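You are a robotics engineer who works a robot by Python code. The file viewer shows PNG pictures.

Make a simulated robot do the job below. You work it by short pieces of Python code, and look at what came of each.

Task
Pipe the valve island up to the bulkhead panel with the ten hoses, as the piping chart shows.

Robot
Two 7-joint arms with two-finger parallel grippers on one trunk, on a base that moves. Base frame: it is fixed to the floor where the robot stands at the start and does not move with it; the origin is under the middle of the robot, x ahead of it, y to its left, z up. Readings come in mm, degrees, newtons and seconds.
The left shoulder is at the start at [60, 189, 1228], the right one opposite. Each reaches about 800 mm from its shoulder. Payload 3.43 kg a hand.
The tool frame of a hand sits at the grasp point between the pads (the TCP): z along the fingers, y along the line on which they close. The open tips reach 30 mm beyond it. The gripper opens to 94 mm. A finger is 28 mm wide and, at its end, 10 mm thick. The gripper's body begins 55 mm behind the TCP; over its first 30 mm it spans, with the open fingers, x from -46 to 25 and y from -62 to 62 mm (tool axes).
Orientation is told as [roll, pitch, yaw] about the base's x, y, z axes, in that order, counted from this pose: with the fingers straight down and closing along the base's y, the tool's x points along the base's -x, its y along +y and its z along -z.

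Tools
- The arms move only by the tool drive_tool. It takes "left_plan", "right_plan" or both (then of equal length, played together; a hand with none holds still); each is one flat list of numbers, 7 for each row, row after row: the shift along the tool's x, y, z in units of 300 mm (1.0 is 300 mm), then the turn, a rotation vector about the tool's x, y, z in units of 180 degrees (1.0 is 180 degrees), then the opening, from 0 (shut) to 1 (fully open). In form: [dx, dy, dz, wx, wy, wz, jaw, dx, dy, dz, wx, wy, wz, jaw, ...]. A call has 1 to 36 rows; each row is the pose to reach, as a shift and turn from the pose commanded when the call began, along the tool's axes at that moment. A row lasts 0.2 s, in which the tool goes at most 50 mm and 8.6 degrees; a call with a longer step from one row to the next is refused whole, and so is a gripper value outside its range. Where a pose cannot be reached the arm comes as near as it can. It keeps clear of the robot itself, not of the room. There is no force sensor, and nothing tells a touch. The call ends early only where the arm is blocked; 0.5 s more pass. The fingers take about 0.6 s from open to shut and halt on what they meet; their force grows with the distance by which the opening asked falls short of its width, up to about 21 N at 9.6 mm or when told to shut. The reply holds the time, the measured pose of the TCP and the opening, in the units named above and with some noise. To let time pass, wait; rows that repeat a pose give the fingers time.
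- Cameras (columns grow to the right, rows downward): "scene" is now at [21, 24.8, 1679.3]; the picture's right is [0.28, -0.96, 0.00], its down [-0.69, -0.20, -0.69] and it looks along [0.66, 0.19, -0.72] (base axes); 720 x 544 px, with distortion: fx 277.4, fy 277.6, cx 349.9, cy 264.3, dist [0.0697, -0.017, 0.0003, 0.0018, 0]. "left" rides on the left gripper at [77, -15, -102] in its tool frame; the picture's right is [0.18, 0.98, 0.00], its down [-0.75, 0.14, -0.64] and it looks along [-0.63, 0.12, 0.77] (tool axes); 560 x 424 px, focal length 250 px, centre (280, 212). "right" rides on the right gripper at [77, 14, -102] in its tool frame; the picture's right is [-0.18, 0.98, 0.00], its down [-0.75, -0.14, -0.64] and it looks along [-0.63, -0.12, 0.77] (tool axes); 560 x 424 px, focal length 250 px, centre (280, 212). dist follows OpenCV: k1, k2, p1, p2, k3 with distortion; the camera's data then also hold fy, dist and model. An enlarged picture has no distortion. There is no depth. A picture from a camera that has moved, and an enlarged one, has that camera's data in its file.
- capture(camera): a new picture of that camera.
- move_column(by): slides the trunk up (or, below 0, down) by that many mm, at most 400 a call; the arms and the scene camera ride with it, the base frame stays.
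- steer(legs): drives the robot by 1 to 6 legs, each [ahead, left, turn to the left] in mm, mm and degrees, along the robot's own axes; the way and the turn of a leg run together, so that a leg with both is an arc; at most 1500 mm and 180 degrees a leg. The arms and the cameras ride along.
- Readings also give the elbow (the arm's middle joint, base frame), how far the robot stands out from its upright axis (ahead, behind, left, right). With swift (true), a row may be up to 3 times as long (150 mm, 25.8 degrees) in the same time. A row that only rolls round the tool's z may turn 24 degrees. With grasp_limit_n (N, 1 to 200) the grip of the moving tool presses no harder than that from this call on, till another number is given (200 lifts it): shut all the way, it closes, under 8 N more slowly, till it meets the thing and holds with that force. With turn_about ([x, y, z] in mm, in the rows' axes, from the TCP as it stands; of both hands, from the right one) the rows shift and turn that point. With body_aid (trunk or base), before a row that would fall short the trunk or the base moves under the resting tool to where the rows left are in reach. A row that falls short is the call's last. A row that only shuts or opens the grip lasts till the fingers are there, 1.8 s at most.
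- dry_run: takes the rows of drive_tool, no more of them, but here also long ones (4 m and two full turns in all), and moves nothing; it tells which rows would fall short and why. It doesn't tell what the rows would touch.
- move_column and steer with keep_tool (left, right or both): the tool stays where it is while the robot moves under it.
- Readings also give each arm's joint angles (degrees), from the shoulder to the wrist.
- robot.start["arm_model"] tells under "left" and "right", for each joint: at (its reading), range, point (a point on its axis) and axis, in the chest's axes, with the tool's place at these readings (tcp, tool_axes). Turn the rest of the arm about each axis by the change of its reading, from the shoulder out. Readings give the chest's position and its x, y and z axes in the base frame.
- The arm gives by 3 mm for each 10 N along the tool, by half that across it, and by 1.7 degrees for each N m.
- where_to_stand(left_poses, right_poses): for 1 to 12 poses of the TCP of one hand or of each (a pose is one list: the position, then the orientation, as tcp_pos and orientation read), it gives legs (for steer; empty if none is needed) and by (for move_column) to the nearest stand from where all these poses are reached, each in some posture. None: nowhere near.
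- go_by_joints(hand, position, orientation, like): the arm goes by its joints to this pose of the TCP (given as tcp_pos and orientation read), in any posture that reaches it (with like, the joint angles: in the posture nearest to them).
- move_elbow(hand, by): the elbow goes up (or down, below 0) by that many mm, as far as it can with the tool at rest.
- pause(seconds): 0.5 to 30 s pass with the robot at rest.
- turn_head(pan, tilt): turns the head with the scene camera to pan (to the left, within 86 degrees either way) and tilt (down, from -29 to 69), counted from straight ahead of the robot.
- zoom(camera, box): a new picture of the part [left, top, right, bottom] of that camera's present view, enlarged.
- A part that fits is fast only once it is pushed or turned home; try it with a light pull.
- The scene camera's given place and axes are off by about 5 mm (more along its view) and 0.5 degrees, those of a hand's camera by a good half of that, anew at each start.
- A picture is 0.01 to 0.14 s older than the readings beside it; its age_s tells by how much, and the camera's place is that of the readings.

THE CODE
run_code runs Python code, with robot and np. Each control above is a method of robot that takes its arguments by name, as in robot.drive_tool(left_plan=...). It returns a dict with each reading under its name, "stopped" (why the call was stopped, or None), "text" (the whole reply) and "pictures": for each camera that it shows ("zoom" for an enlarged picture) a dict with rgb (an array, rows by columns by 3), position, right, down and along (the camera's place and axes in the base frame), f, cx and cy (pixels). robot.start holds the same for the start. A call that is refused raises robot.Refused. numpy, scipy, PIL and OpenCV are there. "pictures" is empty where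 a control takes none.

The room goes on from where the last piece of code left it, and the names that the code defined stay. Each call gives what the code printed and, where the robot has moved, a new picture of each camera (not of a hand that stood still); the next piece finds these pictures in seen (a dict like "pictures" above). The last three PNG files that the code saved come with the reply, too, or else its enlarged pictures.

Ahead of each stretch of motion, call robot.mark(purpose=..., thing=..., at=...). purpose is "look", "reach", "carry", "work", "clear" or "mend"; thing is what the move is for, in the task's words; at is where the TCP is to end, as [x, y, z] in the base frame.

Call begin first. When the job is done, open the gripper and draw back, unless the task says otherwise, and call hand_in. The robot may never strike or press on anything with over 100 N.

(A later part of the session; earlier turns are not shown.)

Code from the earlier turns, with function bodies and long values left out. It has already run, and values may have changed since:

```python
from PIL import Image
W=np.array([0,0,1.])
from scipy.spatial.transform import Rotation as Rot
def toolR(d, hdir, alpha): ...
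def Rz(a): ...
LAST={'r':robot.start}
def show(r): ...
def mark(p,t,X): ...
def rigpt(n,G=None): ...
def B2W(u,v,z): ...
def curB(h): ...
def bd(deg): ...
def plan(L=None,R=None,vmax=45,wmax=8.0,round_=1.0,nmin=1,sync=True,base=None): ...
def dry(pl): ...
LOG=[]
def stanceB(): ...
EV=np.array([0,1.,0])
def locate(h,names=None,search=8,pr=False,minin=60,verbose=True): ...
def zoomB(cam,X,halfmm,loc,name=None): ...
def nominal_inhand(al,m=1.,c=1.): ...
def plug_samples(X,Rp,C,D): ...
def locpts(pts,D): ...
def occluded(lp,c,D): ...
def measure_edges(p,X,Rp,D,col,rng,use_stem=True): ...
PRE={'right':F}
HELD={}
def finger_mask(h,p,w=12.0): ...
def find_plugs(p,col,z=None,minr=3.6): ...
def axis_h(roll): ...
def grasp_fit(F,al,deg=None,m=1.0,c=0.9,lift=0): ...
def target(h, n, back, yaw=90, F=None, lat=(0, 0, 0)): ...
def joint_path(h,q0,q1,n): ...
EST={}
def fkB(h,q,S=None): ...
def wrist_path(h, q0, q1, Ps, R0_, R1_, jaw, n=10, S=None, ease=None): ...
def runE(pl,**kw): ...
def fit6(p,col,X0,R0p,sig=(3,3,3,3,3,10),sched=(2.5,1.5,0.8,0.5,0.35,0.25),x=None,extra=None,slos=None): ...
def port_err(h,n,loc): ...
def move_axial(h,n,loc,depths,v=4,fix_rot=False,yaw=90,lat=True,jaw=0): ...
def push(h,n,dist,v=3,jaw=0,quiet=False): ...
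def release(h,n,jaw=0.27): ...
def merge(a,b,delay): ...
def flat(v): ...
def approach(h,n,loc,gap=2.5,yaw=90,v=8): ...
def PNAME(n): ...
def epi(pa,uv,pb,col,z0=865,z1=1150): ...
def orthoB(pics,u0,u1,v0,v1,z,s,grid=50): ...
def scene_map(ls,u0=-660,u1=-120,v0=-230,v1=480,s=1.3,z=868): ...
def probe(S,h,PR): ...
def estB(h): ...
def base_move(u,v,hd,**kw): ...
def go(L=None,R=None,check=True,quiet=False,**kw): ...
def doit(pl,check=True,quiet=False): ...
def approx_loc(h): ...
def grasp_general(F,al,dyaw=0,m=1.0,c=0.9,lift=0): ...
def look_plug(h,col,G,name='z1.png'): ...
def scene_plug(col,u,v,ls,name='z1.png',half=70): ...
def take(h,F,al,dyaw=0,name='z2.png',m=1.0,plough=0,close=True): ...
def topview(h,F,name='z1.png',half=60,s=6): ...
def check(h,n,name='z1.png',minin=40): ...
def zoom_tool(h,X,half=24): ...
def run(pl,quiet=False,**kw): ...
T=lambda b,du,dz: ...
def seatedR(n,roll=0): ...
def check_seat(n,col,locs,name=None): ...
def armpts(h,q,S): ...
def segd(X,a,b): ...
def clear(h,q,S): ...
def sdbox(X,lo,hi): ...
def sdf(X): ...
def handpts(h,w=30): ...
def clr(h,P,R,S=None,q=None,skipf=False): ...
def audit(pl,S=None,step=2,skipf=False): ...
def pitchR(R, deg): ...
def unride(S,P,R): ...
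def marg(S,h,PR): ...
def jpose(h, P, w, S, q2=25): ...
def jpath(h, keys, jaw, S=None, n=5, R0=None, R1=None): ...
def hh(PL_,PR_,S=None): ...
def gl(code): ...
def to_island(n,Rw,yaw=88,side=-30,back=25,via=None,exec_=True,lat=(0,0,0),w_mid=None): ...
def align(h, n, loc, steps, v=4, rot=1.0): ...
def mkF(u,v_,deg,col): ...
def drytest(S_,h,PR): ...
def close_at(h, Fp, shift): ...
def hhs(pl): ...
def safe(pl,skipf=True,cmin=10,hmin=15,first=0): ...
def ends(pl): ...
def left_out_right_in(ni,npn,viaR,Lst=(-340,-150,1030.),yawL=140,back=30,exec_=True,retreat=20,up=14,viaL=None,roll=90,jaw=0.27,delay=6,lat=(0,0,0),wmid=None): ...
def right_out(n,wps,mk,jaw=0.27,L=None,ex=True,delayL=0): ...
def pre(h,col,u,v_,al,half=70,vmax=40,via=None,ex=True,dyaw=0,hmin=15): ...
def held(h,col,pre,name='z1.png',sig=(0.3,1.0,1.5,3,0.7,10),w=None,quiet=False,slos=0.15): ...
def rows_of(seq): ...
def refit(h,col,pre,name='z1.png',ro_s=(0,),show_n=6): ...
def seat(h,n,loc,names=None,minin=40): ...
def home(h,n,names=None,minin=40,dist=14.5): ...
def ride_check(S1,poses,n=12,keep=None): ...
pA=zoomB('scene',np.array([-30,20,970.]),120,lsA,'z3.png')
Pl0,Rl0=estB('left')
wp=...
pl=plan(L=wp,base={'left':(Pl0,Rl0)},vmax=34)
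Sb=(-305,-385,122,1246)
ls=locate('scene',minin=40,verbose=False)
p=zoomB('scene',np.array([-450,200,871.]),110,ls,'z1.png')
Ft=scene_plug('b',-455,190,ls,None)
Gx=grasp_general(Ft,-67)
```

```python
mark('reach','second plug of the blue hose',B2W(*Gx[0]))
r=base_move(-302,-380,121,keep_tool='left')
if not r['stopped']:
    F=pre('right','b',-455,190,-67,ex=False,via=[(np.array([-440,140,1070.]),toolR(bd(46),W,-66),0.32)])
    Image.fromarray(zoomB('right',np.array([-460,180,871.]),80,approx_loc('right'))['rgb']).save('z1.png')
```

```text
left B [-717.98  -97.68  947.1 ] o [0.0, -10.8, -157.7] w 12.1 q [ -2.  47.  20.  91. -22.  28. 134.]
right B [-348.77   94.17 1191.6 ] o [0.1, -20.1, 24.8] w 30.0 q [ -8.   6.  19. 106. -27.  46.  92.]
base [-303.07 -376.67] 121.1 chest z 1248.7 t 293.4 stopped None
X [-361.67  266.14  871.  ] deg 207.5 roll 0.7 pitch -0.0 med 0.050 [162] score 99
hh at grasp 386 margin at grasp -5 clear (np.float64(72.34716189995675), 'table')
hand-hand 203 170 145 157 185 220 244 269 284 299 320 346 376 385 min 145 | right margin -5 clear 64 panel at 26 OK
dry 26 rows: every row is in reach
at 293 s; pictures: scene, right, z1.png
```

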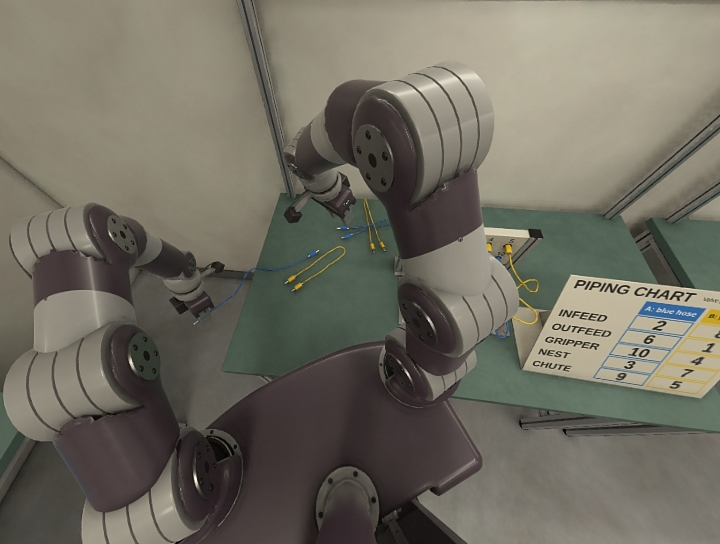

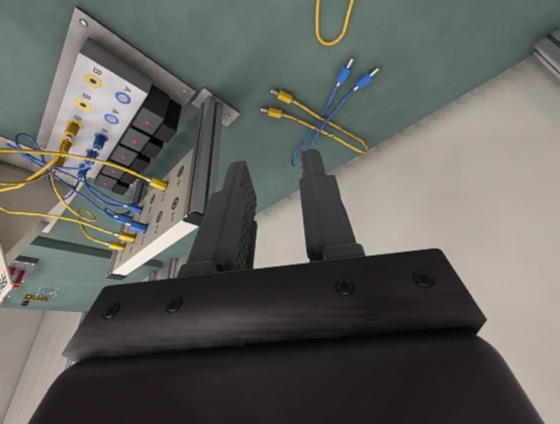

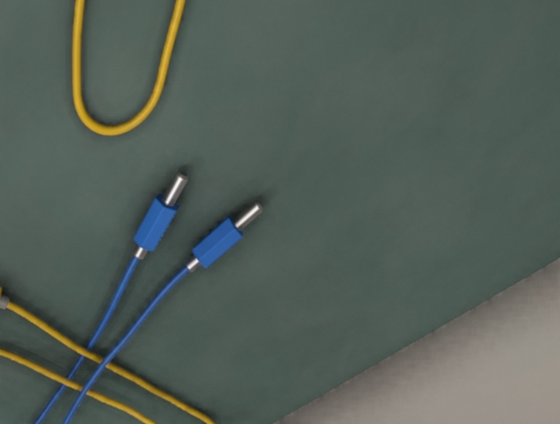

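```python
lr=locate('right',minin=30);lr=lr if lr['C'] is not None else approx_loc('right')
pics=[zoomB('right',np.array([u,v_,868.]),100,lr) for u,v_ in((-320,280),(-250,400),(-200,320))]
Image.fromarray(orthoB(pics,-420,-100,180,480,868,2.6)).save('z3.png')
G=grasp_general(Ft,-67,lift=25);nrm=np.cross(W,bd(Ft['deg']))
pl=plan(R=[(np.array([-440,140,1070.]),toolR(bd(44),W,-66),0.32),(G[0]+25*W,G[1],0.32),(G[0]+2*nrm,G[1],0.32,18)],base={'right':estB('right')},vmax=42)
if safe(pl):
    runE(pl);F=look_plug('right','b',Ft);topview('right',F,'z2.png')
```

```text
right ['A1', 'B1', 'P1', 'P6', 'A2', 'B2', 'P2', 'P7', 'A3', 'B3', 'P3', 'P8', 'A4', 'B4', 'P4', 'P9', 'A5', 'B5', 'P5', 'P10'] rms 0.006 TCP [-347.99   94.88 1193.88] | -reading [0.78 0.71 2.28] [ 0.03  0.01 -0.37] | -camgiven [2.72 1.35 2.93] [-0.21 -0.03  0.02]
hand-hand 203 186 170 154 143 124 113 111 114 118 min 111 | right margin 10 clear 97 table at 9 OK
dry 9 rows: every row is in reach
left B [-718.11  -98.23  947.2 ] o [0.0, -10.8, -157.7] w 12.1 q [ -2.  47.  20.  92. -22.  28. 134.]
right B [-475.75  174.    922.6 ] o [-0.1, -22.9, 9.8] w 30.0 q [-15.  66.  18.  57. -32.  46. 119.]
base [-303.07 -376.67] 121.1 chest z 1248.8 t 295.8 stopped None
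  err right [-0.29 -0.82 -0.4 ] [-0.14  0.01  0.03]
X [-457.08  188.77  869.71] deg 41.3 roll 0.7 pitch -0.3 med 0.014 [176] score 159
at 296 s; pictures: scene, right, z3.png, z1.png, z2.png
```

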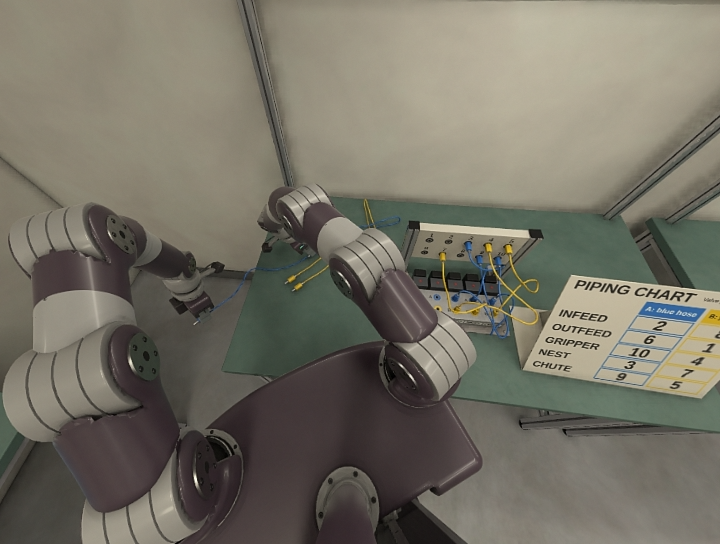

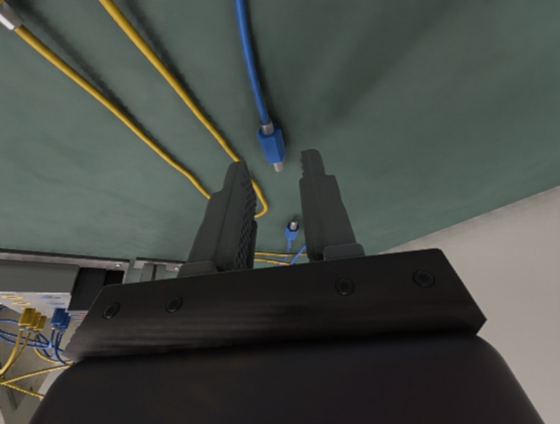

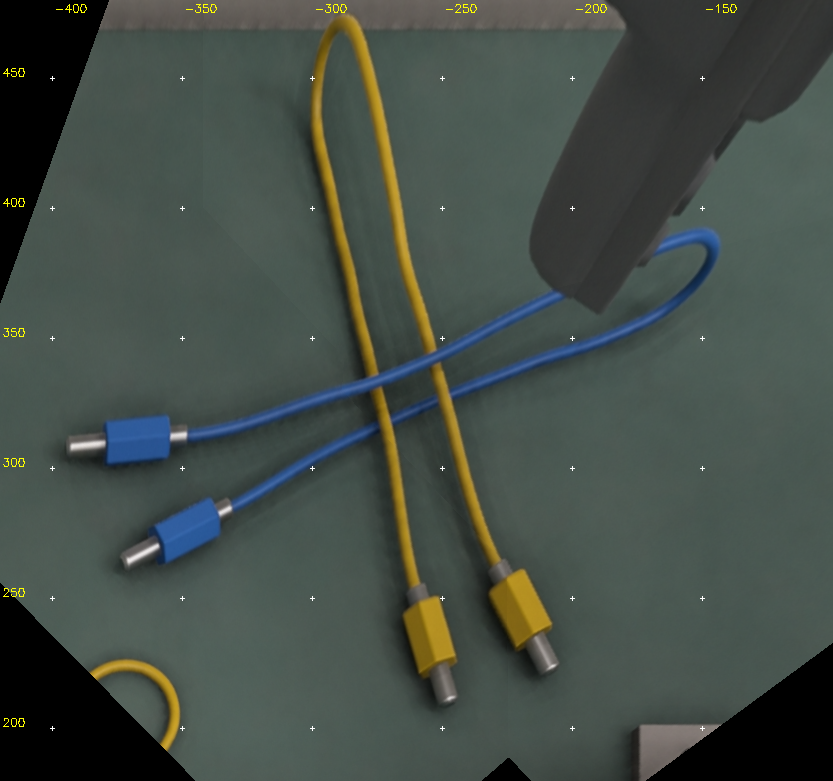

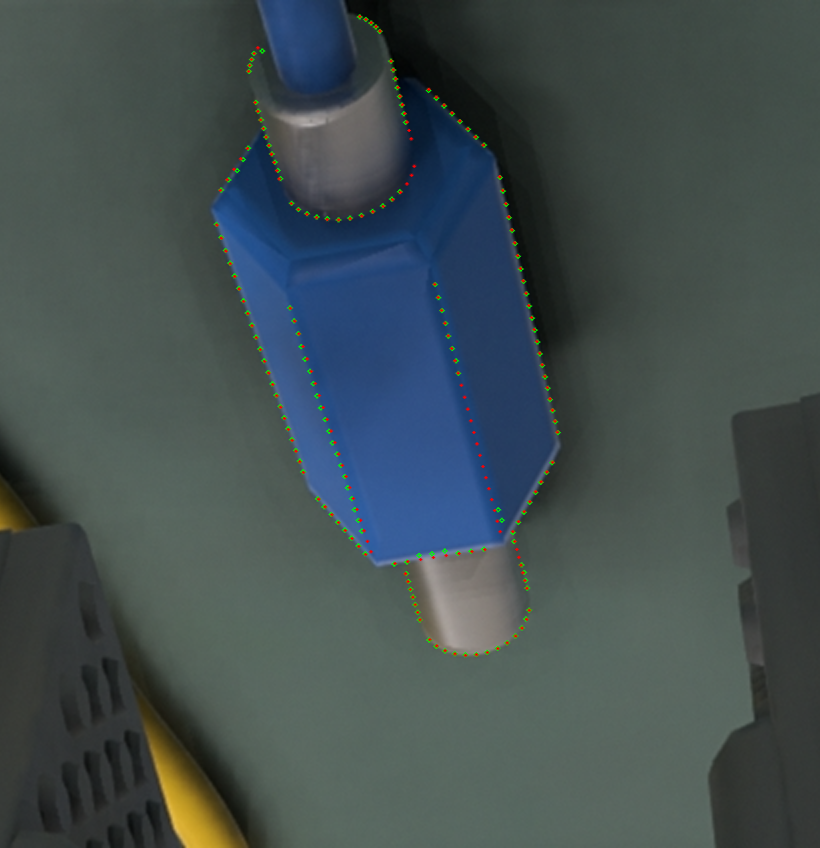

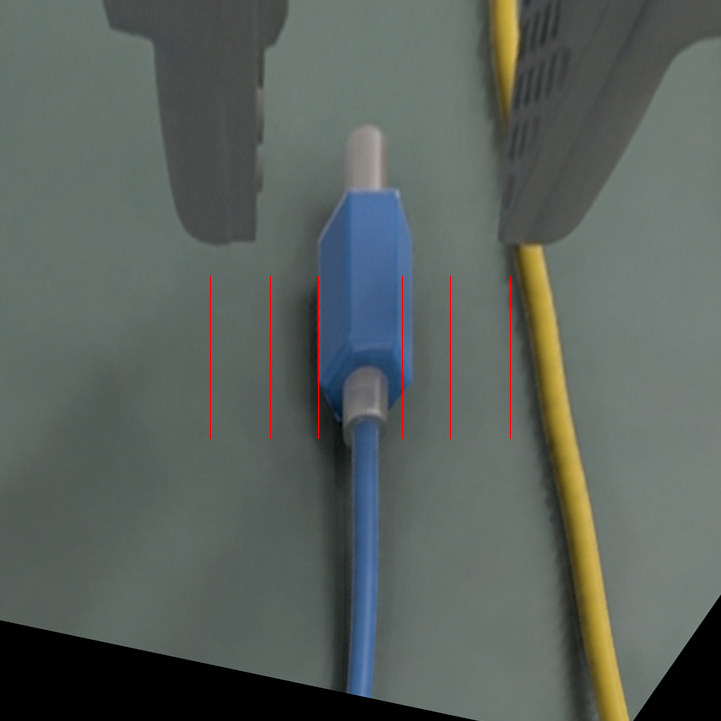

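```python
take('right',F,-67,c=0.3)
ls=locate('scene',minin=40,verbose=False);pB=zoomB('scene',np.array([-30,20,970.]),120,ls,'z3.png')
```

```text
dry 3 rows: every row is in reach
inhand right dx [-0.36  0.12  0.18  0.09  0.32 -0.42] X [-13.46  -0.26  34.29] tip [-27.24  -0.2   40.21] alpha -66.8 med 0.012 n 161 score 147
left B [-718.13  -98.01  947.2 ] o [0.0, -10.8, -157.7] w 12.1 q [ -2.  47.  20.  92. -22.  28. 134.]
right B [-477.67  171.19  894.6 ] o [-0.1, -22.6, 9.8] w 13.8 q [-15.  70.  18.  54. -33.  45. 120.]
base [-303.07 -376.67] 121.1 chest z 1248.7 t 297.2 stopped None
held right dx [ 0.13  0.37  0.3  -0.65 -0.04 31.46] X [-13.88   0.13  34.07] tip [-27.73   0.12  39.83] alpha -67.4 med 0.011 n 76 score 69 corner margin 1.45
at 297 s; pictures: scene, right, z2.png, z3.png
```

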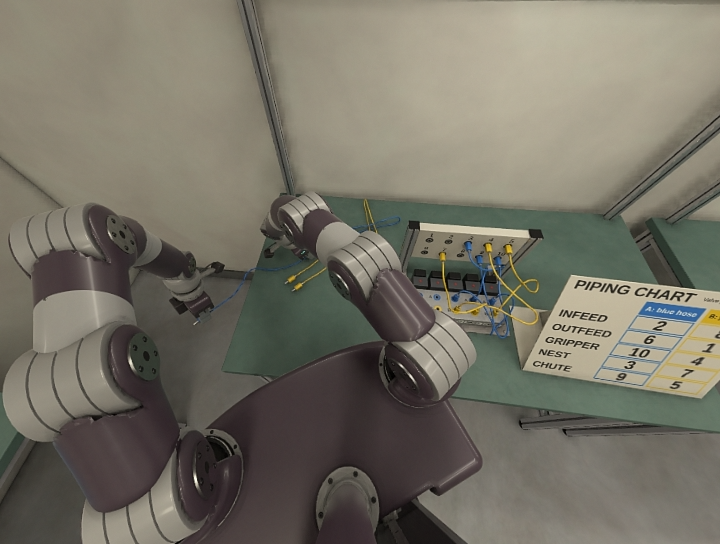

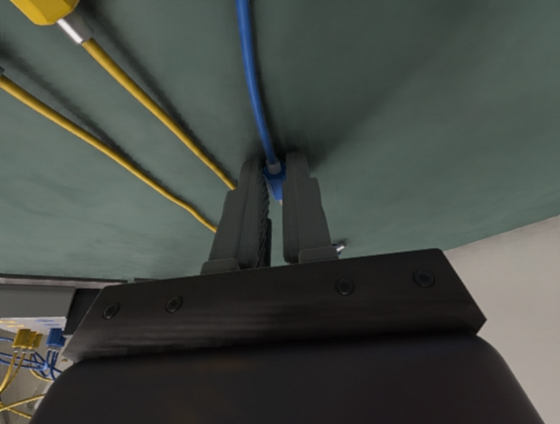

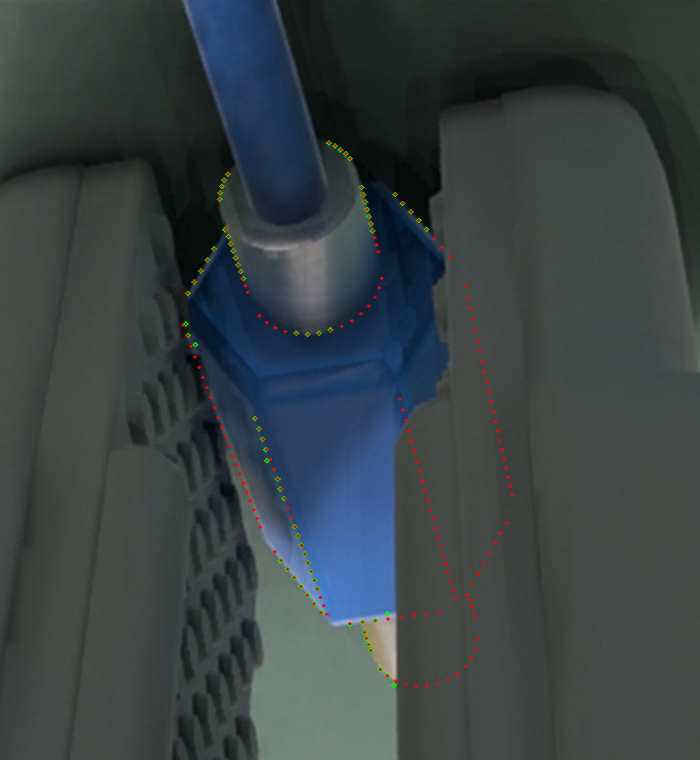

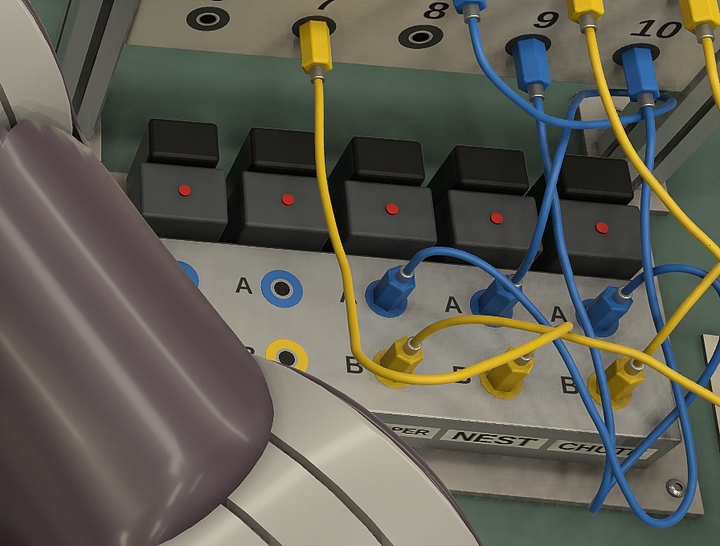

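```python
for uv in [(320,110),(322,180),(335,240),(348,285),(354,340),(365,365),(400,378),(440,378),(490,365),(540,345),(568,328)]:
    print(uv,[tuple(int(a) for a in x) for x in epi(pB,uv,pA,'y',915,1040)])
print('B3 hose');
for uv in [(430,328),(470,320),(520,326)]: print(uv,[tuple(int(a) for a in x) for x in epi(pB,uv,pA,'y',915,1040)])
```

```text
(320, 110) [(-53, 92, 995)]
(322, 180) [(-55, 53, 996)]
(335, 240) [(-54, 18, 1003)]
(348, 285) [(-55, -12, 1017)]
(354, 340) [(-58, -42, 1028)]
(365, 365) [(-58, -58, 1038)]
(400, 378) [(-44, -62, 1038), (-43, -61, 1035), (-42, -60, 1032), (-6, -16, 935)]
(440, 378) [(-15, -46, 1006)]
(490, 365) [(-5, -51, 1034), (-1, -46, 1024), (42, 1, 922)]
(540, 345) [(16, -41, 1036), (20, -37, 1028), (37, -19, 990), (48, -6, 965), (66, 12, 928)]
(568, 328) [(39, -21, 1014)]
B3 hose
(430, 328) [(8, 8, 942)]
(470, 320) [(9, -8, 987), (31, 19, 933)]
(520, 326) [(22, -18, 1006), (32, -8, 985), (41, 3, 964)]
at 297 s; pictures: none, as the robot has not moved
```

```python
Pl0,Rl0=estB('left');Pr0,Rr0=estB('right');q0=np.array(LAST['r']['left_joint angles'])
Si=(-250,-478,100,1248)
wpL=jpath('left',[(Pl0,q0[4:],q0[1]),((-660,-75,985),(-3,12,138),40),((-575,-40,1040),(0,-22,142),30)],0,R0=Rl0,n=3)
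wpR=[(Pr0+np.array([-3,-5,25]),Rr0,0,14),(np.array([-420,140,1040.]),toolR(bd(58),W,-66),0),(np.array([-370,140,1165.]),toolR(bd(75),W,-64),0)]
pl=plan(L=wpL,R=wpR,base={h:estB(h) for h in('left','right')},vmax=34);ok=safe(pl);print(ends(pl))
ride_check(Si,{h:pl[h][-1][:2] for h in pl},6)
for yaw in(88,92): print(marg(Si,'left',target('left','A2',-6,yaw=yaw)),marg(Si,'right',target('right','P6',-6)))
if ok:
    mark('carry','blue hose to '+PNAME('A2'),B2W(*target('left','A2',25)[0]));runE(pl);base_move(*Si[:3])
    HELD['right']=held('right','b',PRE['right'],name='z2.png');HELD['left']=held('left','b',PRE['left'])
```

```text
hand-hand 122 113 109 100 94 90 86 84 86 91 100 min 84 | left margin 28 clear 134 table at 0 | right margin 11 clear 71 table at 0 OK
dry 10 rows: every row is in reach
[351. 335. 320. 308. 299. 290. 283. 278. 275. 274. 275.]
-303,-376,121 l(-575,-40) m30 t136 r(-370,139) m23 p175
-289,-395,116 l(-535,-39) m30 t136 r(-318,124) m23 p124
-277,-414,112 l(-496,-41) m30 t136 r(-267,106) m23 p81
-266,-435,108 l(-458,-47) m30 t136 r(-218,83) m23 p66
-257,-456,104 l(-420,-55) m30 t136 r(-171,57) m23 p66
-250,-478,100 l(-382,-66) m30 t136 r(-126,28) m23 p89
(np.float64(17.53198264377386), array([-65.5 ,  89.  ,  15.94,  45.65,  61.81, -63.65, 154.47])) (np.float64(44.68401628464201), array([ 5.87, 38.  , 24.45, 84.81, -8.8 , 10.32, 12.44]))
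(np.float64(21.216723228552098), array([-66.57,  95.  ,   6.27,  46.87,  67.78, -64.94, 150.78])) (np.float64(44.68401628464201), array([ 5.87, 38.  , 24.45, 84.81, -8.8 , 10.32, 12.44]))
left B [-574.02  -40.63 1037.4 ] o [-19.9, 23.5, -151.6] w 12.1 q [-20.  20.  31. 118.   1. -19. 142.]
right B [-371.18  141.06 1162.1 ] o [0.0, -26.0, 43.6] w 13.8 q [ -7.  10.  24. 102. -39.  34.  84.]
base [-303.07 -376.67] 121.0 chest z 1248.7 t 300.4 stopped None
  err left [ 0.98 -0.63 -2.6 ] [ 0.04 -0.04  0.07]
  err right [-1.18  1.06 -2.9 ] [ 0.  0. -0.]
left B [-386.87  -63.94 1037.  ] o [-19.7, 23.4, -172.3] w 12.1 q [-19.  20.  31. 118.   1. -19. 142.]
right B [-130.78   32.04 1163.  ] o [-0.2, -26.0, 22.9] w 13.8 q [ -7.  10.  24. 102. -39.  34.  84.]
base [-248.08 -477.13] 100.6 chest z 1248.6 t 302.1 stopped None
held right dx [  0.13   0.73   0.6   -3.38   0.01 -29.3 ] X [-14.3    0.13  33.86] tip [-28.4    0.14  38.95] alpha -70.1 med 0.021 n 86 score 71 corner margin 1.59
held left dx [-0.1   0.05  0.17  0.1   0.16  2.91] X [-14.74  -0.1   27.88] tip [-29.45  -0.06  30.83] alpha -78.7 med 0.035 n 83 score 56 corner margin 0.31
at 303 s; pictures: scene, right, left, z2.png, z1.png
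```

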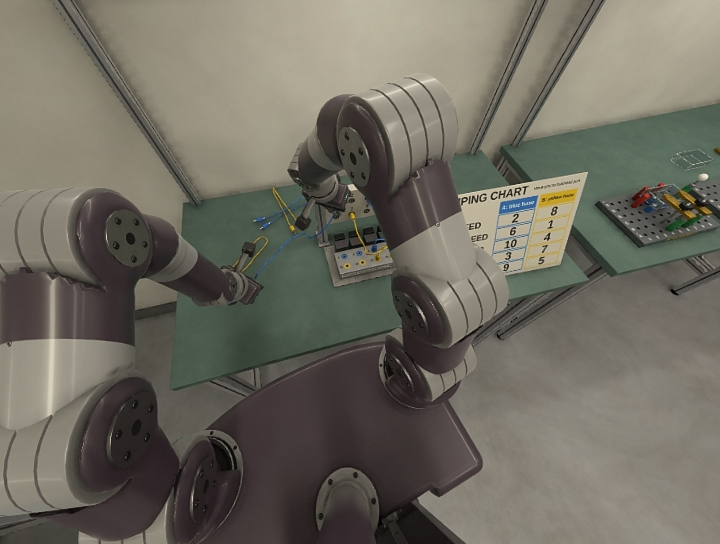

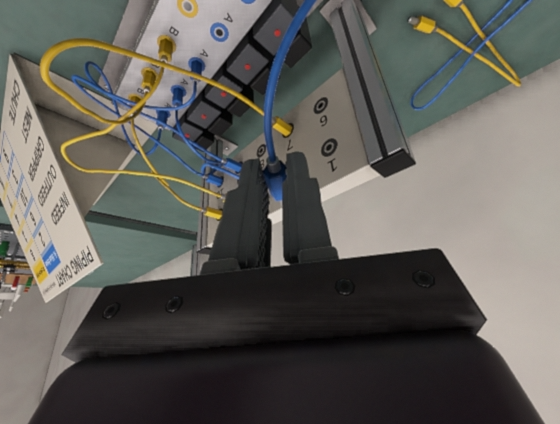

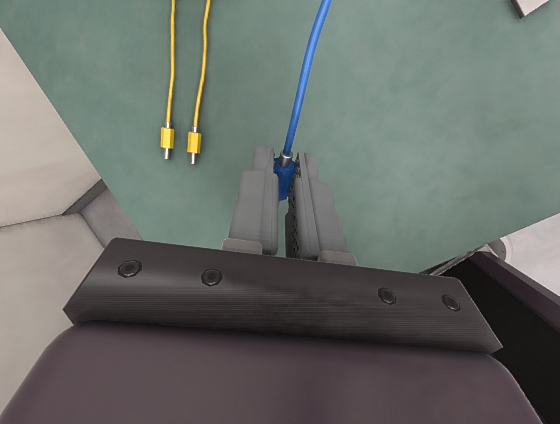

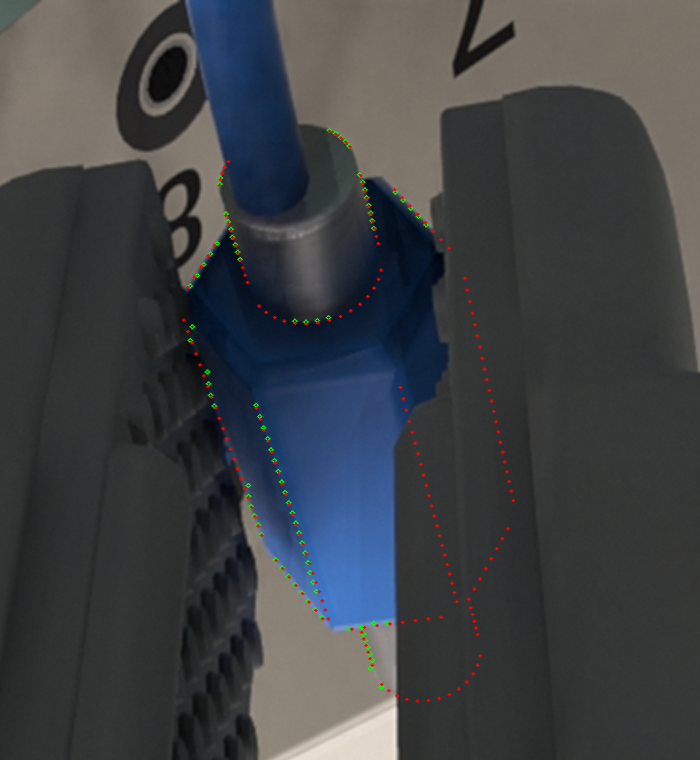

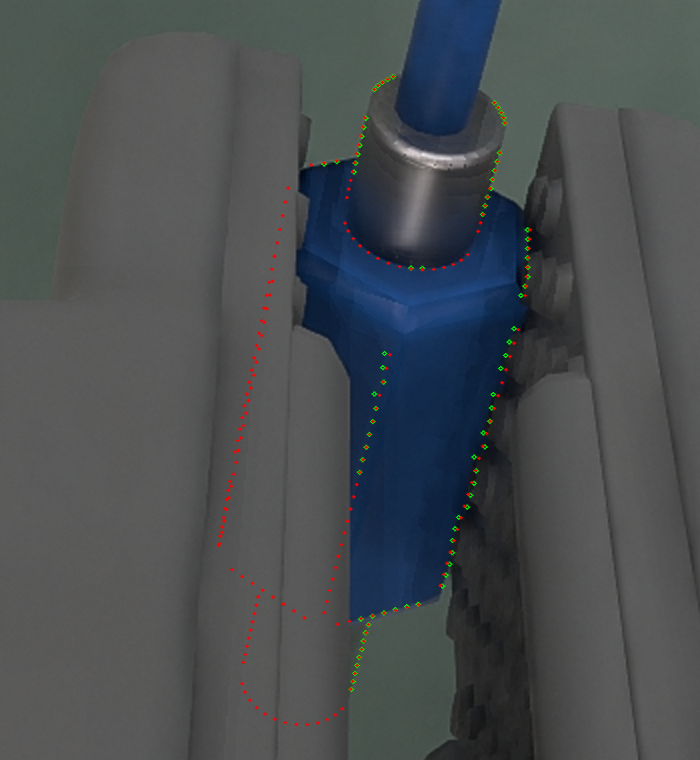

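```python
Pl0,Rl0=estB('left');Pr0,Rr0=estB('right');q0=np.array(LAST['r']['left_joint angles']);S=stanceB()
Pi,Ri=target('left','A2',26,yaw=89);Pa=Pi+np.array([-85,-25,30]);Pb=Pi+np.array([-45,-6,3])
q1=marg(S,'left',(Pa,Ri))[1]
wpL=wrist_path('left',q0,q1,[Pl0,(Pl0+Pa)/2+np.array([0,0,5]),Pa],Rl0,Ri,0)+[(Pb,Ri,0,24),(Pi,Ri,0,14)]
wpR=[(np.array([-50,70,1185.]),toolR(bd(58),W,-58),0,12),(np.array([35,100,1190.]),toolR(bd(60),W,-56),0,12)]
pl=plan(L=wpL,R=wpR,base={h:estB(h) for h in('left','right')},vmax=35,sync=False);ok=safe(pl);print(ends(pl));audit(pl)
if ok:
    mark('carry','blue hose to '+PNAME('A2'),B2W(*Pi));runE(pl)
    ll=check('left','A2');HELD['right']=held('right','b',PRE['right'],name=None)
    ls=locate('scene',minin=40,verbose=False)
    if ls['C'] is not None: pB=zoomB('scene',np.array([-20,20,990.]),140,ls,'z2.png')
```

```text
hand-hand 101 89 78 69 64 66 74 86 100 114 125 132 137 139 140 141 144 min 64 | left margin 11 clear 27 island at 15 | right margin 22 clear 134 panel at 16 OK
dry 16 rows: every row is in reach
[276. 259. 243. 228. 215. 206. 200. 197. 198. 200. 204. 210. 214. 215. 216. 217. 223.]
left 0:m29/t135 2:m29/t125 4:m29/t114 6:m24/i71 8:m18/i54 10:m11/i48 12:m16/i29 14:m18/i24 16:m20/i22
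right 0:m22/p87 2:m24/p82 4:m25/p78 6:m27/p76 8:m29/p75 10:m31/p71 12:m32/p68 14:m34/p65 16:m35/p63
hand-hand min 65 at 4
left B [-52.82  13.55 954.9 ] o [-1.2, 78.8, -123.8] w 12.1 q [-66.  81.  20.  49.  64. -63. 153.]
right B [  34.85  100.81 1186.3 ] o [0.3, -33.9, 28.7] w 13.8 q [ 18.  16.  18.  97. -38.  20.  55.]
base [-247.99 -477.08] 100.6 chest z 1249.5 t 307.0 stopped None
  err left [-0.55 -0.01 -1.03] [ 0.14  0.07 -0.22]
  err right [-0.15  0.81 -3.7 ] [0.04 0.27 0.27]
held left dx [-0.19  0.04  0.12 -0.39 -0.12 -3.45] X [-14.69  -0.19  27.89] tip [-29.42  -0.22  30.71] alpha -79.1 med 0.026 n 73 score 55 corner margin 0.28
left ['A1', 'B1', 'P6', 'P7', 'P8', 'B5', 'P10'] rms 0.011 TCP [-50.8   12.81 956.22] | -reading [ 2.02 -0.74  1.32] [ 0.09 -0.05 -0.34] | -camgiven [ 1.47 -3.33  1.57] [-0.01 -0.01 -0.44]
port A2 tip lateral [ 1.53 -0.72  0.  ] depth -11.43 tilt [-0.24  0.31  0.  ]
held right dx [  0.11   0.68   0.58  -3.35  -0.07 -29.15] X [-14.26   0.11  33.9 ] tip [-28.37   0.09  39.  ] alpha -70.1 med 0.019 n 95 score 81 corner margin 1.57
at 307 s; pictures: scene, right, left, z1.png, z2.png
```

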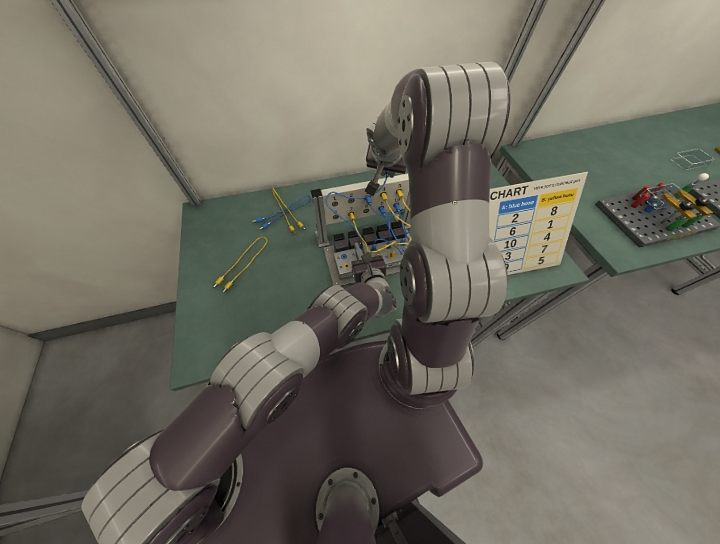

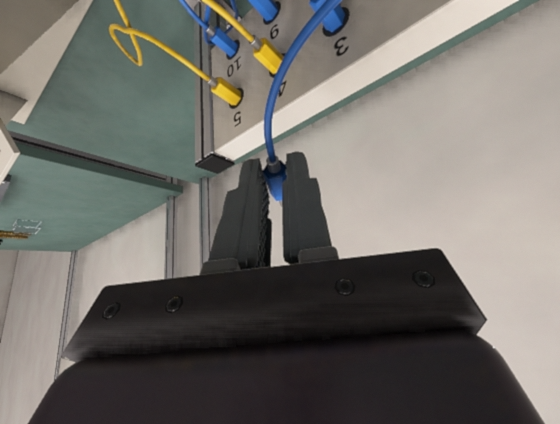

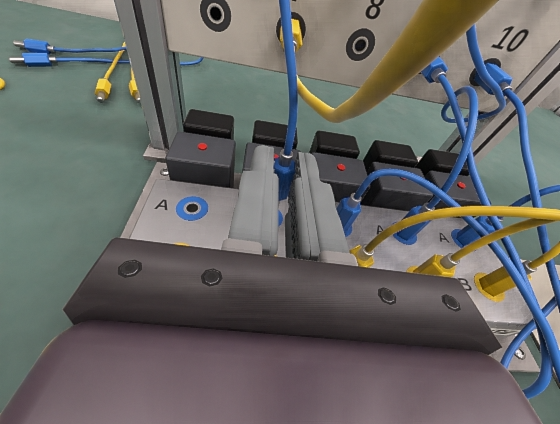

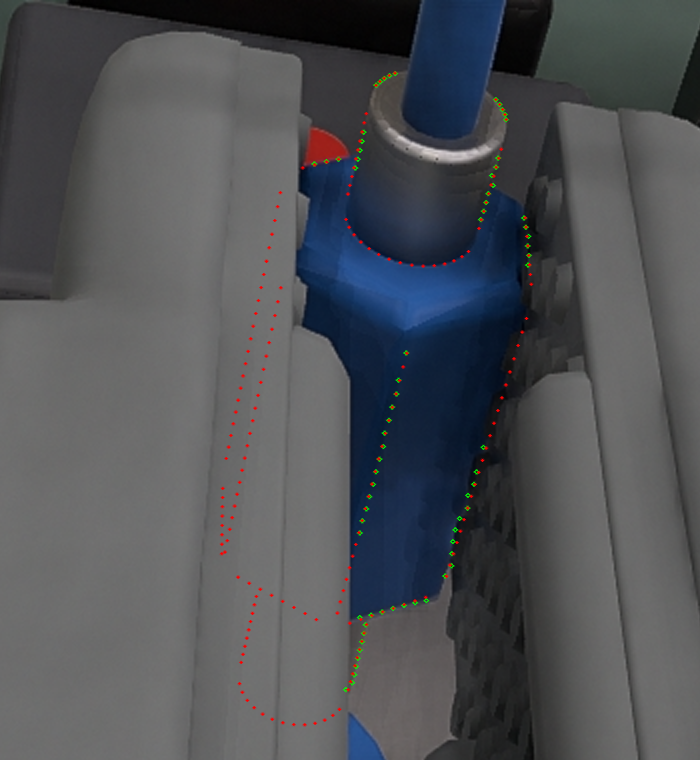

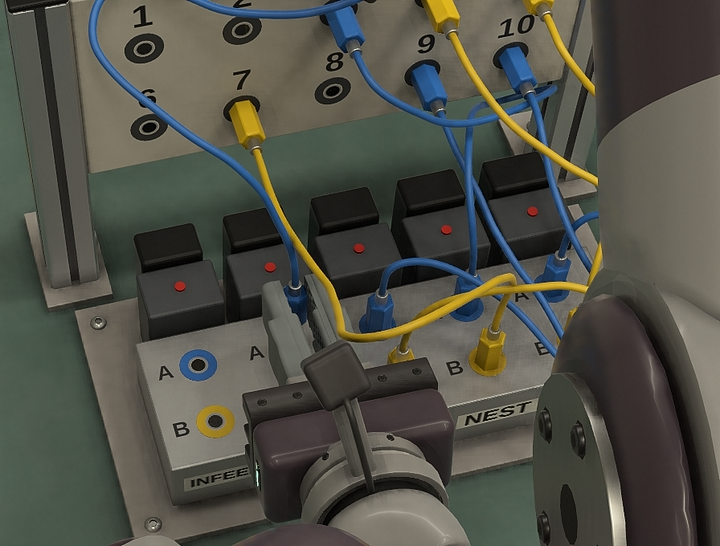

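```python
ll,ok=seat('left','A2',ll);print(ok)
ls=locate('scene',minin=40,verbose=False)
pB=zoomB('scene',np.array([-60,60,1050.]),150,ls,'z2.png')
```

```text
held left dx [-0.3  -0.03  0.09 -0.2  -0.34 -3.8 ] X [-14.65  -0.3   27.95] tip [-29.37  -0.39  30.82] alpha -79.0 med 0.020 n 85 score 67 corner margin 0.25
left ['A1', 'B1', 'A3', 'P9', 'B5', 'P10'] rms 0.008 TCP [-52.21  13.78 939.83] | -reading [ 0.12 -0.3   1.43] [-0.04 -0.03 -0.69] | -camgiven [ 0.81 -2.59  1.28] [-0.13  0.03 -0.47]
port A2 tip lateral [-0.11  0.53  0.  ] depth 4.81 tilt [ 0.21  0.52 -0.  ]
port A2 tip lateral [-0.11  0.53  0.  ] depth 4.81 tilt [ 0.21  0.52 -0.  ]
held left dx [-0.17 -0.04  0.09 -0.17 -0.06 -0.28] X [-14.64  -0.17  27.95] tip [-29.36  -0.18  30.83] alpha -78.9 med 0.011 n 86 score 72 corner margin 0.24
left ['A1', 'B1', 'A3', 'P8', 'B4', 'P9', 'B5', 'P10'] rms 0.005 TCP [-52.27  13.75 938.48] | -reading [ 1.42 -1.03  1.48] [ 0.17 -0.08 -0.43] | -camgiven [ 1.72 -2.99  1.63] [-0.   -0.07 -0.51]
port A2 tip lateral [0.05 0.52 0.  ] depth 6.15 tilt [ 0.25  0.24 -0.  ]
port A2 tip lateral [0.05 0.52 0.  ] depth 6.15 tilt [ 0.25  0.24 -0.  ]
NOT HOME or poor fit
False
at 309 s; pictures: scene, left, z1.png, z2.png
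```

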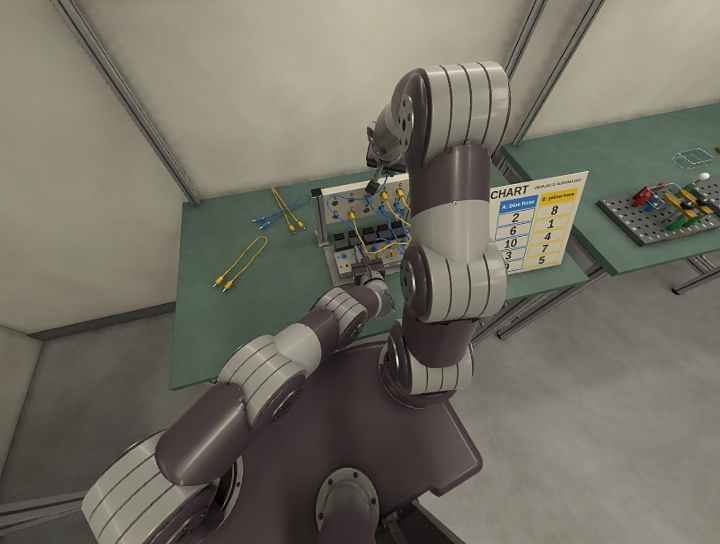

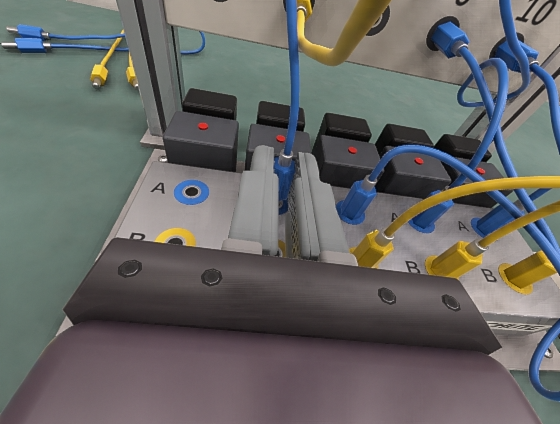

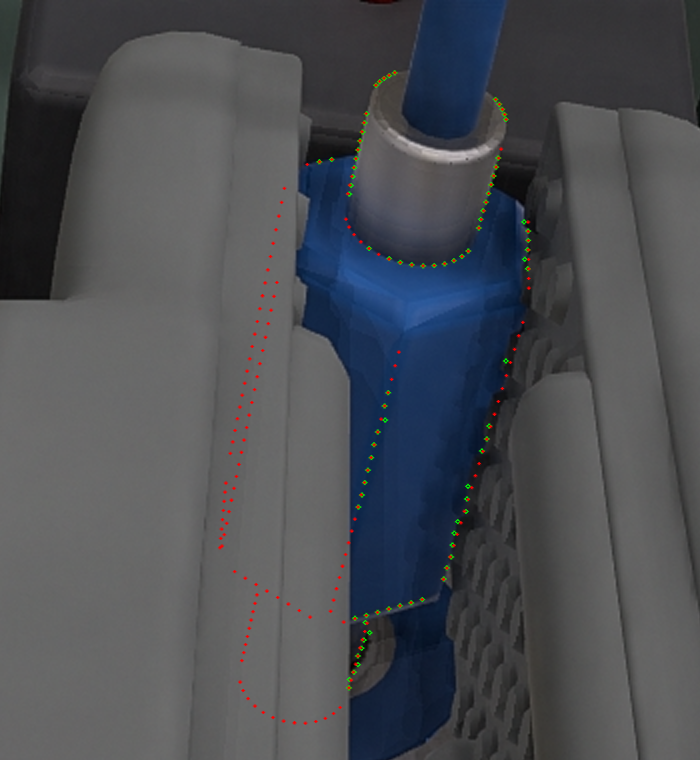

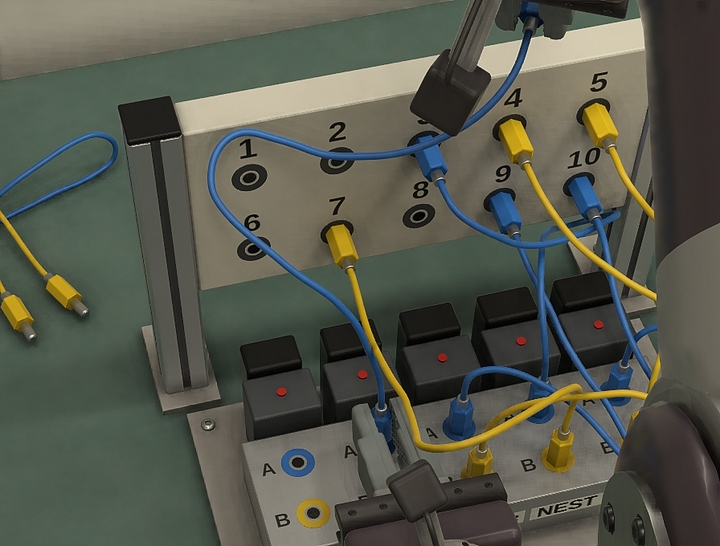

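```python
for r in LOG[-2:]: print(r['stopped']);print(r['text'][:700]);print('---')
print(EST['left'][0],curB('left')[0])
```

```text
None
clock: 308.8
left_tcp_pos: [666.6, 219.3, 936.9]
left_orientation: [-1.2, 79.2, -123.3]
left_width: 12.1
left_joint angles: [-65.9, 86.5, 13.5, 50.8, 63.4, -63.9, 153.5]
left_elbow: [397.9, 41.1, 1193.4]
right_tcp_pos: [785.7, 247.6, 1185.0]
right_orientation: [0.3, -33.9, 28.7]
right_width: 13.8
right_joint angles: [17.9, 16.3, 18.1, 97.3, -37.1, 20.2, 54.1]
right_elbow: [542.1, 14.9, 1509.1]
left joints allow a turn about the tool's z of: [320.0, 0.0]
trunk travel left (down, up): [-821.0, 169.0]
robot x, y, heading: [243.7, -98.0, 69.2]
stands out: [550.0, 249.0, 274.0, 414.0]
chest position: [244.1, -98.3, 1247.1]
chest axes: [[0.3597, 0.9331, -0.0009], [-0.9331, 0.3597, 0.0013], [0.0015
---
None
clock: 309.1
left_tcp_pos: [665.8, 220.6, 935.5]
left_orientation: [-1.4, 79.0, -123.8]
left_width: 12.1
left_joint angles: [-66.0, 86.5, 13.6, 50.8, 63.4, -63.9, 153.5]
left_elbow: [397.9, 41.1, 1193.4]
left hand out of reach, approached as far as the arm can: row 1 (row 1: the arm would meet the robot's body; short by 4.0 mm and 0.0 degrees)
right_tcp_pos: [786.5, 248.0, 1184.4]
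right_orientation: [0.3, -33.8, 28.7]
right_width: 13.8
right_joint angles: [17.9, 16.3, 18.1, 97.3, -37.0, 20.2, 54.0]
right_elbow: [542.1, 14.9, 1509.1]
left joints allow a turn about the tool's z of: [320.0, 0.0]
trunk travel left (down, up): [-821.0, 169.0]
robot x, y, heading: [243.7, -98.0, 69.2]
stands out: 
---
[-52.33  13.53 923.29] [-53.69  14.78 937.  ]
at 309 s; pictures: none, as the robot has not moved
```

```python
ll=check('left','A2')
def press_plan(h,n,loc,dep,dyaw=0,v=4):
    F=HELD[h];D=EV if n[0]=='P' else -W;tip=loc['P']+loc['Rt']@F['tip'];d0=(tip-rigpt(n))@D;Rn=Rot.from_rotvec(np.radians(dyaw)*-D).as_matrix()@loc['Rt']
    wps=([(tip-Rn@F['tip'],Rn,0,v)] if dyaw else [])+[(tip+(dep-d0)*D-Rn@F['tip'],Rn,0,v)]
    return plan(**{h[0].upper():wps},base={h:(loc['P'],loc['Rt'])},round_=0,wmax=3)
for dy in(0,-4,-7,-10):
    pl=press_plan('left','A2',ll,24,dy);print(dy,marg(stanceB(),'left',pl['left'][-1][:2])[0]);dry(pl)
```

```text
held left dx [-0.16 -0.04  0.09 -0.16 -0.03 -0.14] X [-14.64  -0.16  27.95] tip [-29.36  -0.17  30.84] alpha -78.9 med 0.011 n 86 score 71 corner margin 0.24
left ['A1', 'B1', 'A3', 'P8', 'B4', 'P9', 'B5', 'P10'] rms 0.005 TCP [-52.28  13.75 938.47] | -reading [ 1.42 -1.03  1.47] [ 0.17 -0.08 -0.43] | -camgiven [ 1.72 -2.99  1.63] [-0.   -0.07 -0.51]
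port A2 tip lateral [0.07 0.52 0.  ] depth 6.16 tilt [ 0.26  0.22 -0.  ]
0 19.429944130493197
dry 5 rows: left hand would fall short: row 1, 2, 3, 4, 5 (row 1: the arm would meet the robot's body; short by 3.0 mm and 0.0 degrees; the last pose is in reach with the trunk moved by -50.0 mm; with body_aid the robot looks for a place from which the rows are in reach)
-4 17.440612906065667
dry 6 rows: left hand would fall short: row 5, 6 (row 5: the arm would meet the robot's body; short by 6.0 mm and 0.0 degrees; the last pose is in reach with the trunk moved by -50.0 mm; with body_aid the robot looks for a place from which the rows are in reach)
-7 15.354449862426748
dry 7 rows: every row is in reach
-10 12.38153171603517
dry 8 rows: every row is in reach
at 309 s; pictures: scene, z1.png
```

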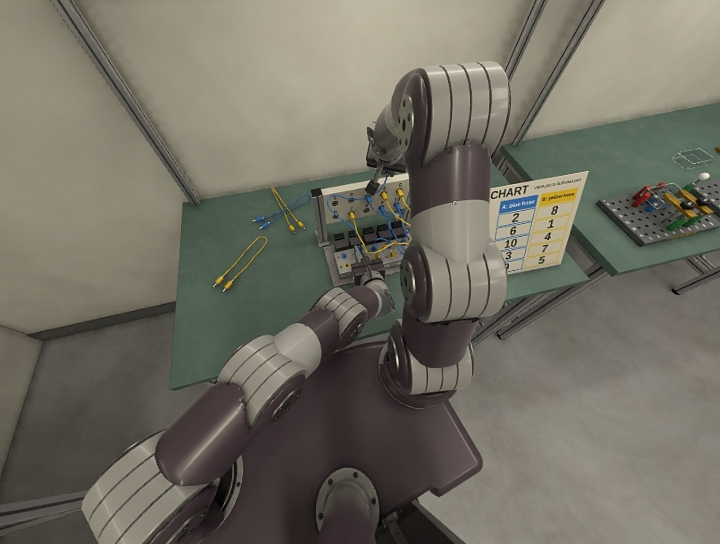

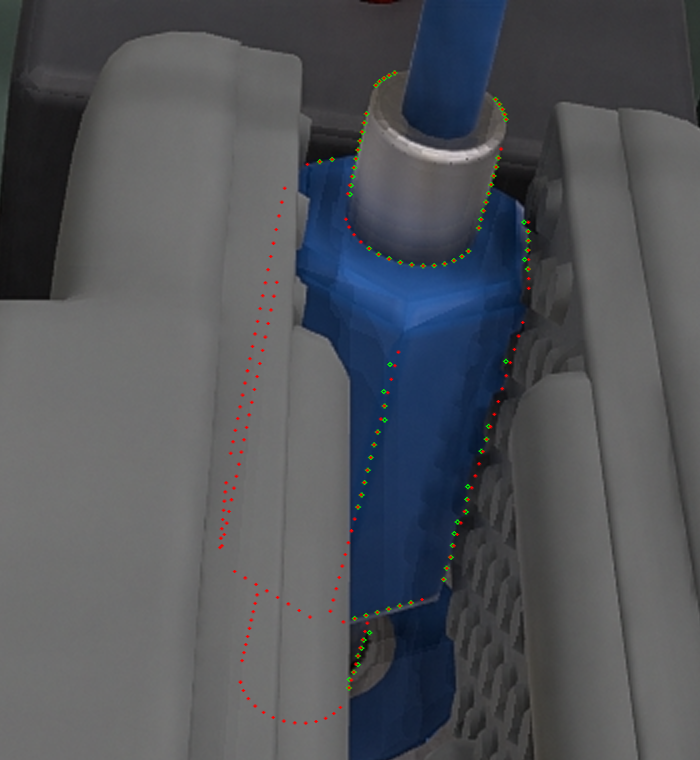

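```python
pl=press_plan('left','A2',ll,20.8,-9)
mark('work','hose plug into port '+PNAME('A2'),B2W(*pl['left'][-1][0]));r=runE(pl,quiet=True);print('out of reach' in r['text'])
ll=check('left','A2');el,dep=port_err('left','A2',ll)
if dep>14.3:
    push('left','A2',-9.5,v=5,quiet=True);ll=check('left','A2');show(LAST['r'])
```

```text
False
held left dx [-0.3  -0.03  0.08 -0.23 -0.29 -0.58] X [-14.64  -0.3   27.94] tip [-29.36  -0.38  30.81] alpha -79.0 med 0.011 n 81 score 66 corner margin 0.23
left ['A1', 'B1', 'A3', 'B3', 'A4', 'B4', 'P9', 'A5', 'B5', 'P10'] rms 0.007 TCP [-56.19  13.74 929.53] | -reading [ 1.38 -1.25  2.03] [-0.02 -0.05 -0.49] | -camgiven [ 0.83 -1.3   1.42] [-0.13 -0.07 -0.55]
port A2 tip lateral [-0.02  0.51  0.  ] depth 14.83 tilt [ 0.83  0.13 -0.  ]
port A2 tip lateral [-0.02  0.51  0.  ] depth 14.83 tilt [ 0.83  0.13 -0.  ]
held left dx [-0.29  0.01  0.11 -0.36 -0.33 -0.53] X [-14.68  -0.29  27.91] tip [-29.41  -0.37  30.74] alpha -79.1 med 0.011 n 79 score 66 corner margin 0.27
left ['A1', 'B1', 'A3', 'B3', 'A4', 'B4', 'A5', 'B5', 'P10'] rms 0.005 TCP [-56.18  14.32 930.16] | -reading [ 1.29 -1.66  3.06] [ 0.05 -0.08 -0.62] | -camgiven [ 2.41 -2.3   0.87] [-0.05 -0.1  -0.49]
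port A2 tip lateral [-0.12  0.29  0.  ] depth 14.76 tilt [-0.47  0.53  0.  ]
left B [-57.47  15.98 927.1 ] o [-0.9, 78.5, -132.3] w 12.1 q [-63.  82.  19.  56.  48. -62. 163.]
right B [  35.04  101.27 1187.2 ] o [0.2, -33.7, 28.7] w 13.8 q [ 18.  16.  18.  97. -37.  20.  54.]
base [-247.99 -477.08] 100.6 chest z 1246.0 t 311.5 stopped None
at 312 s; pictures: scene, left, z1.png
```

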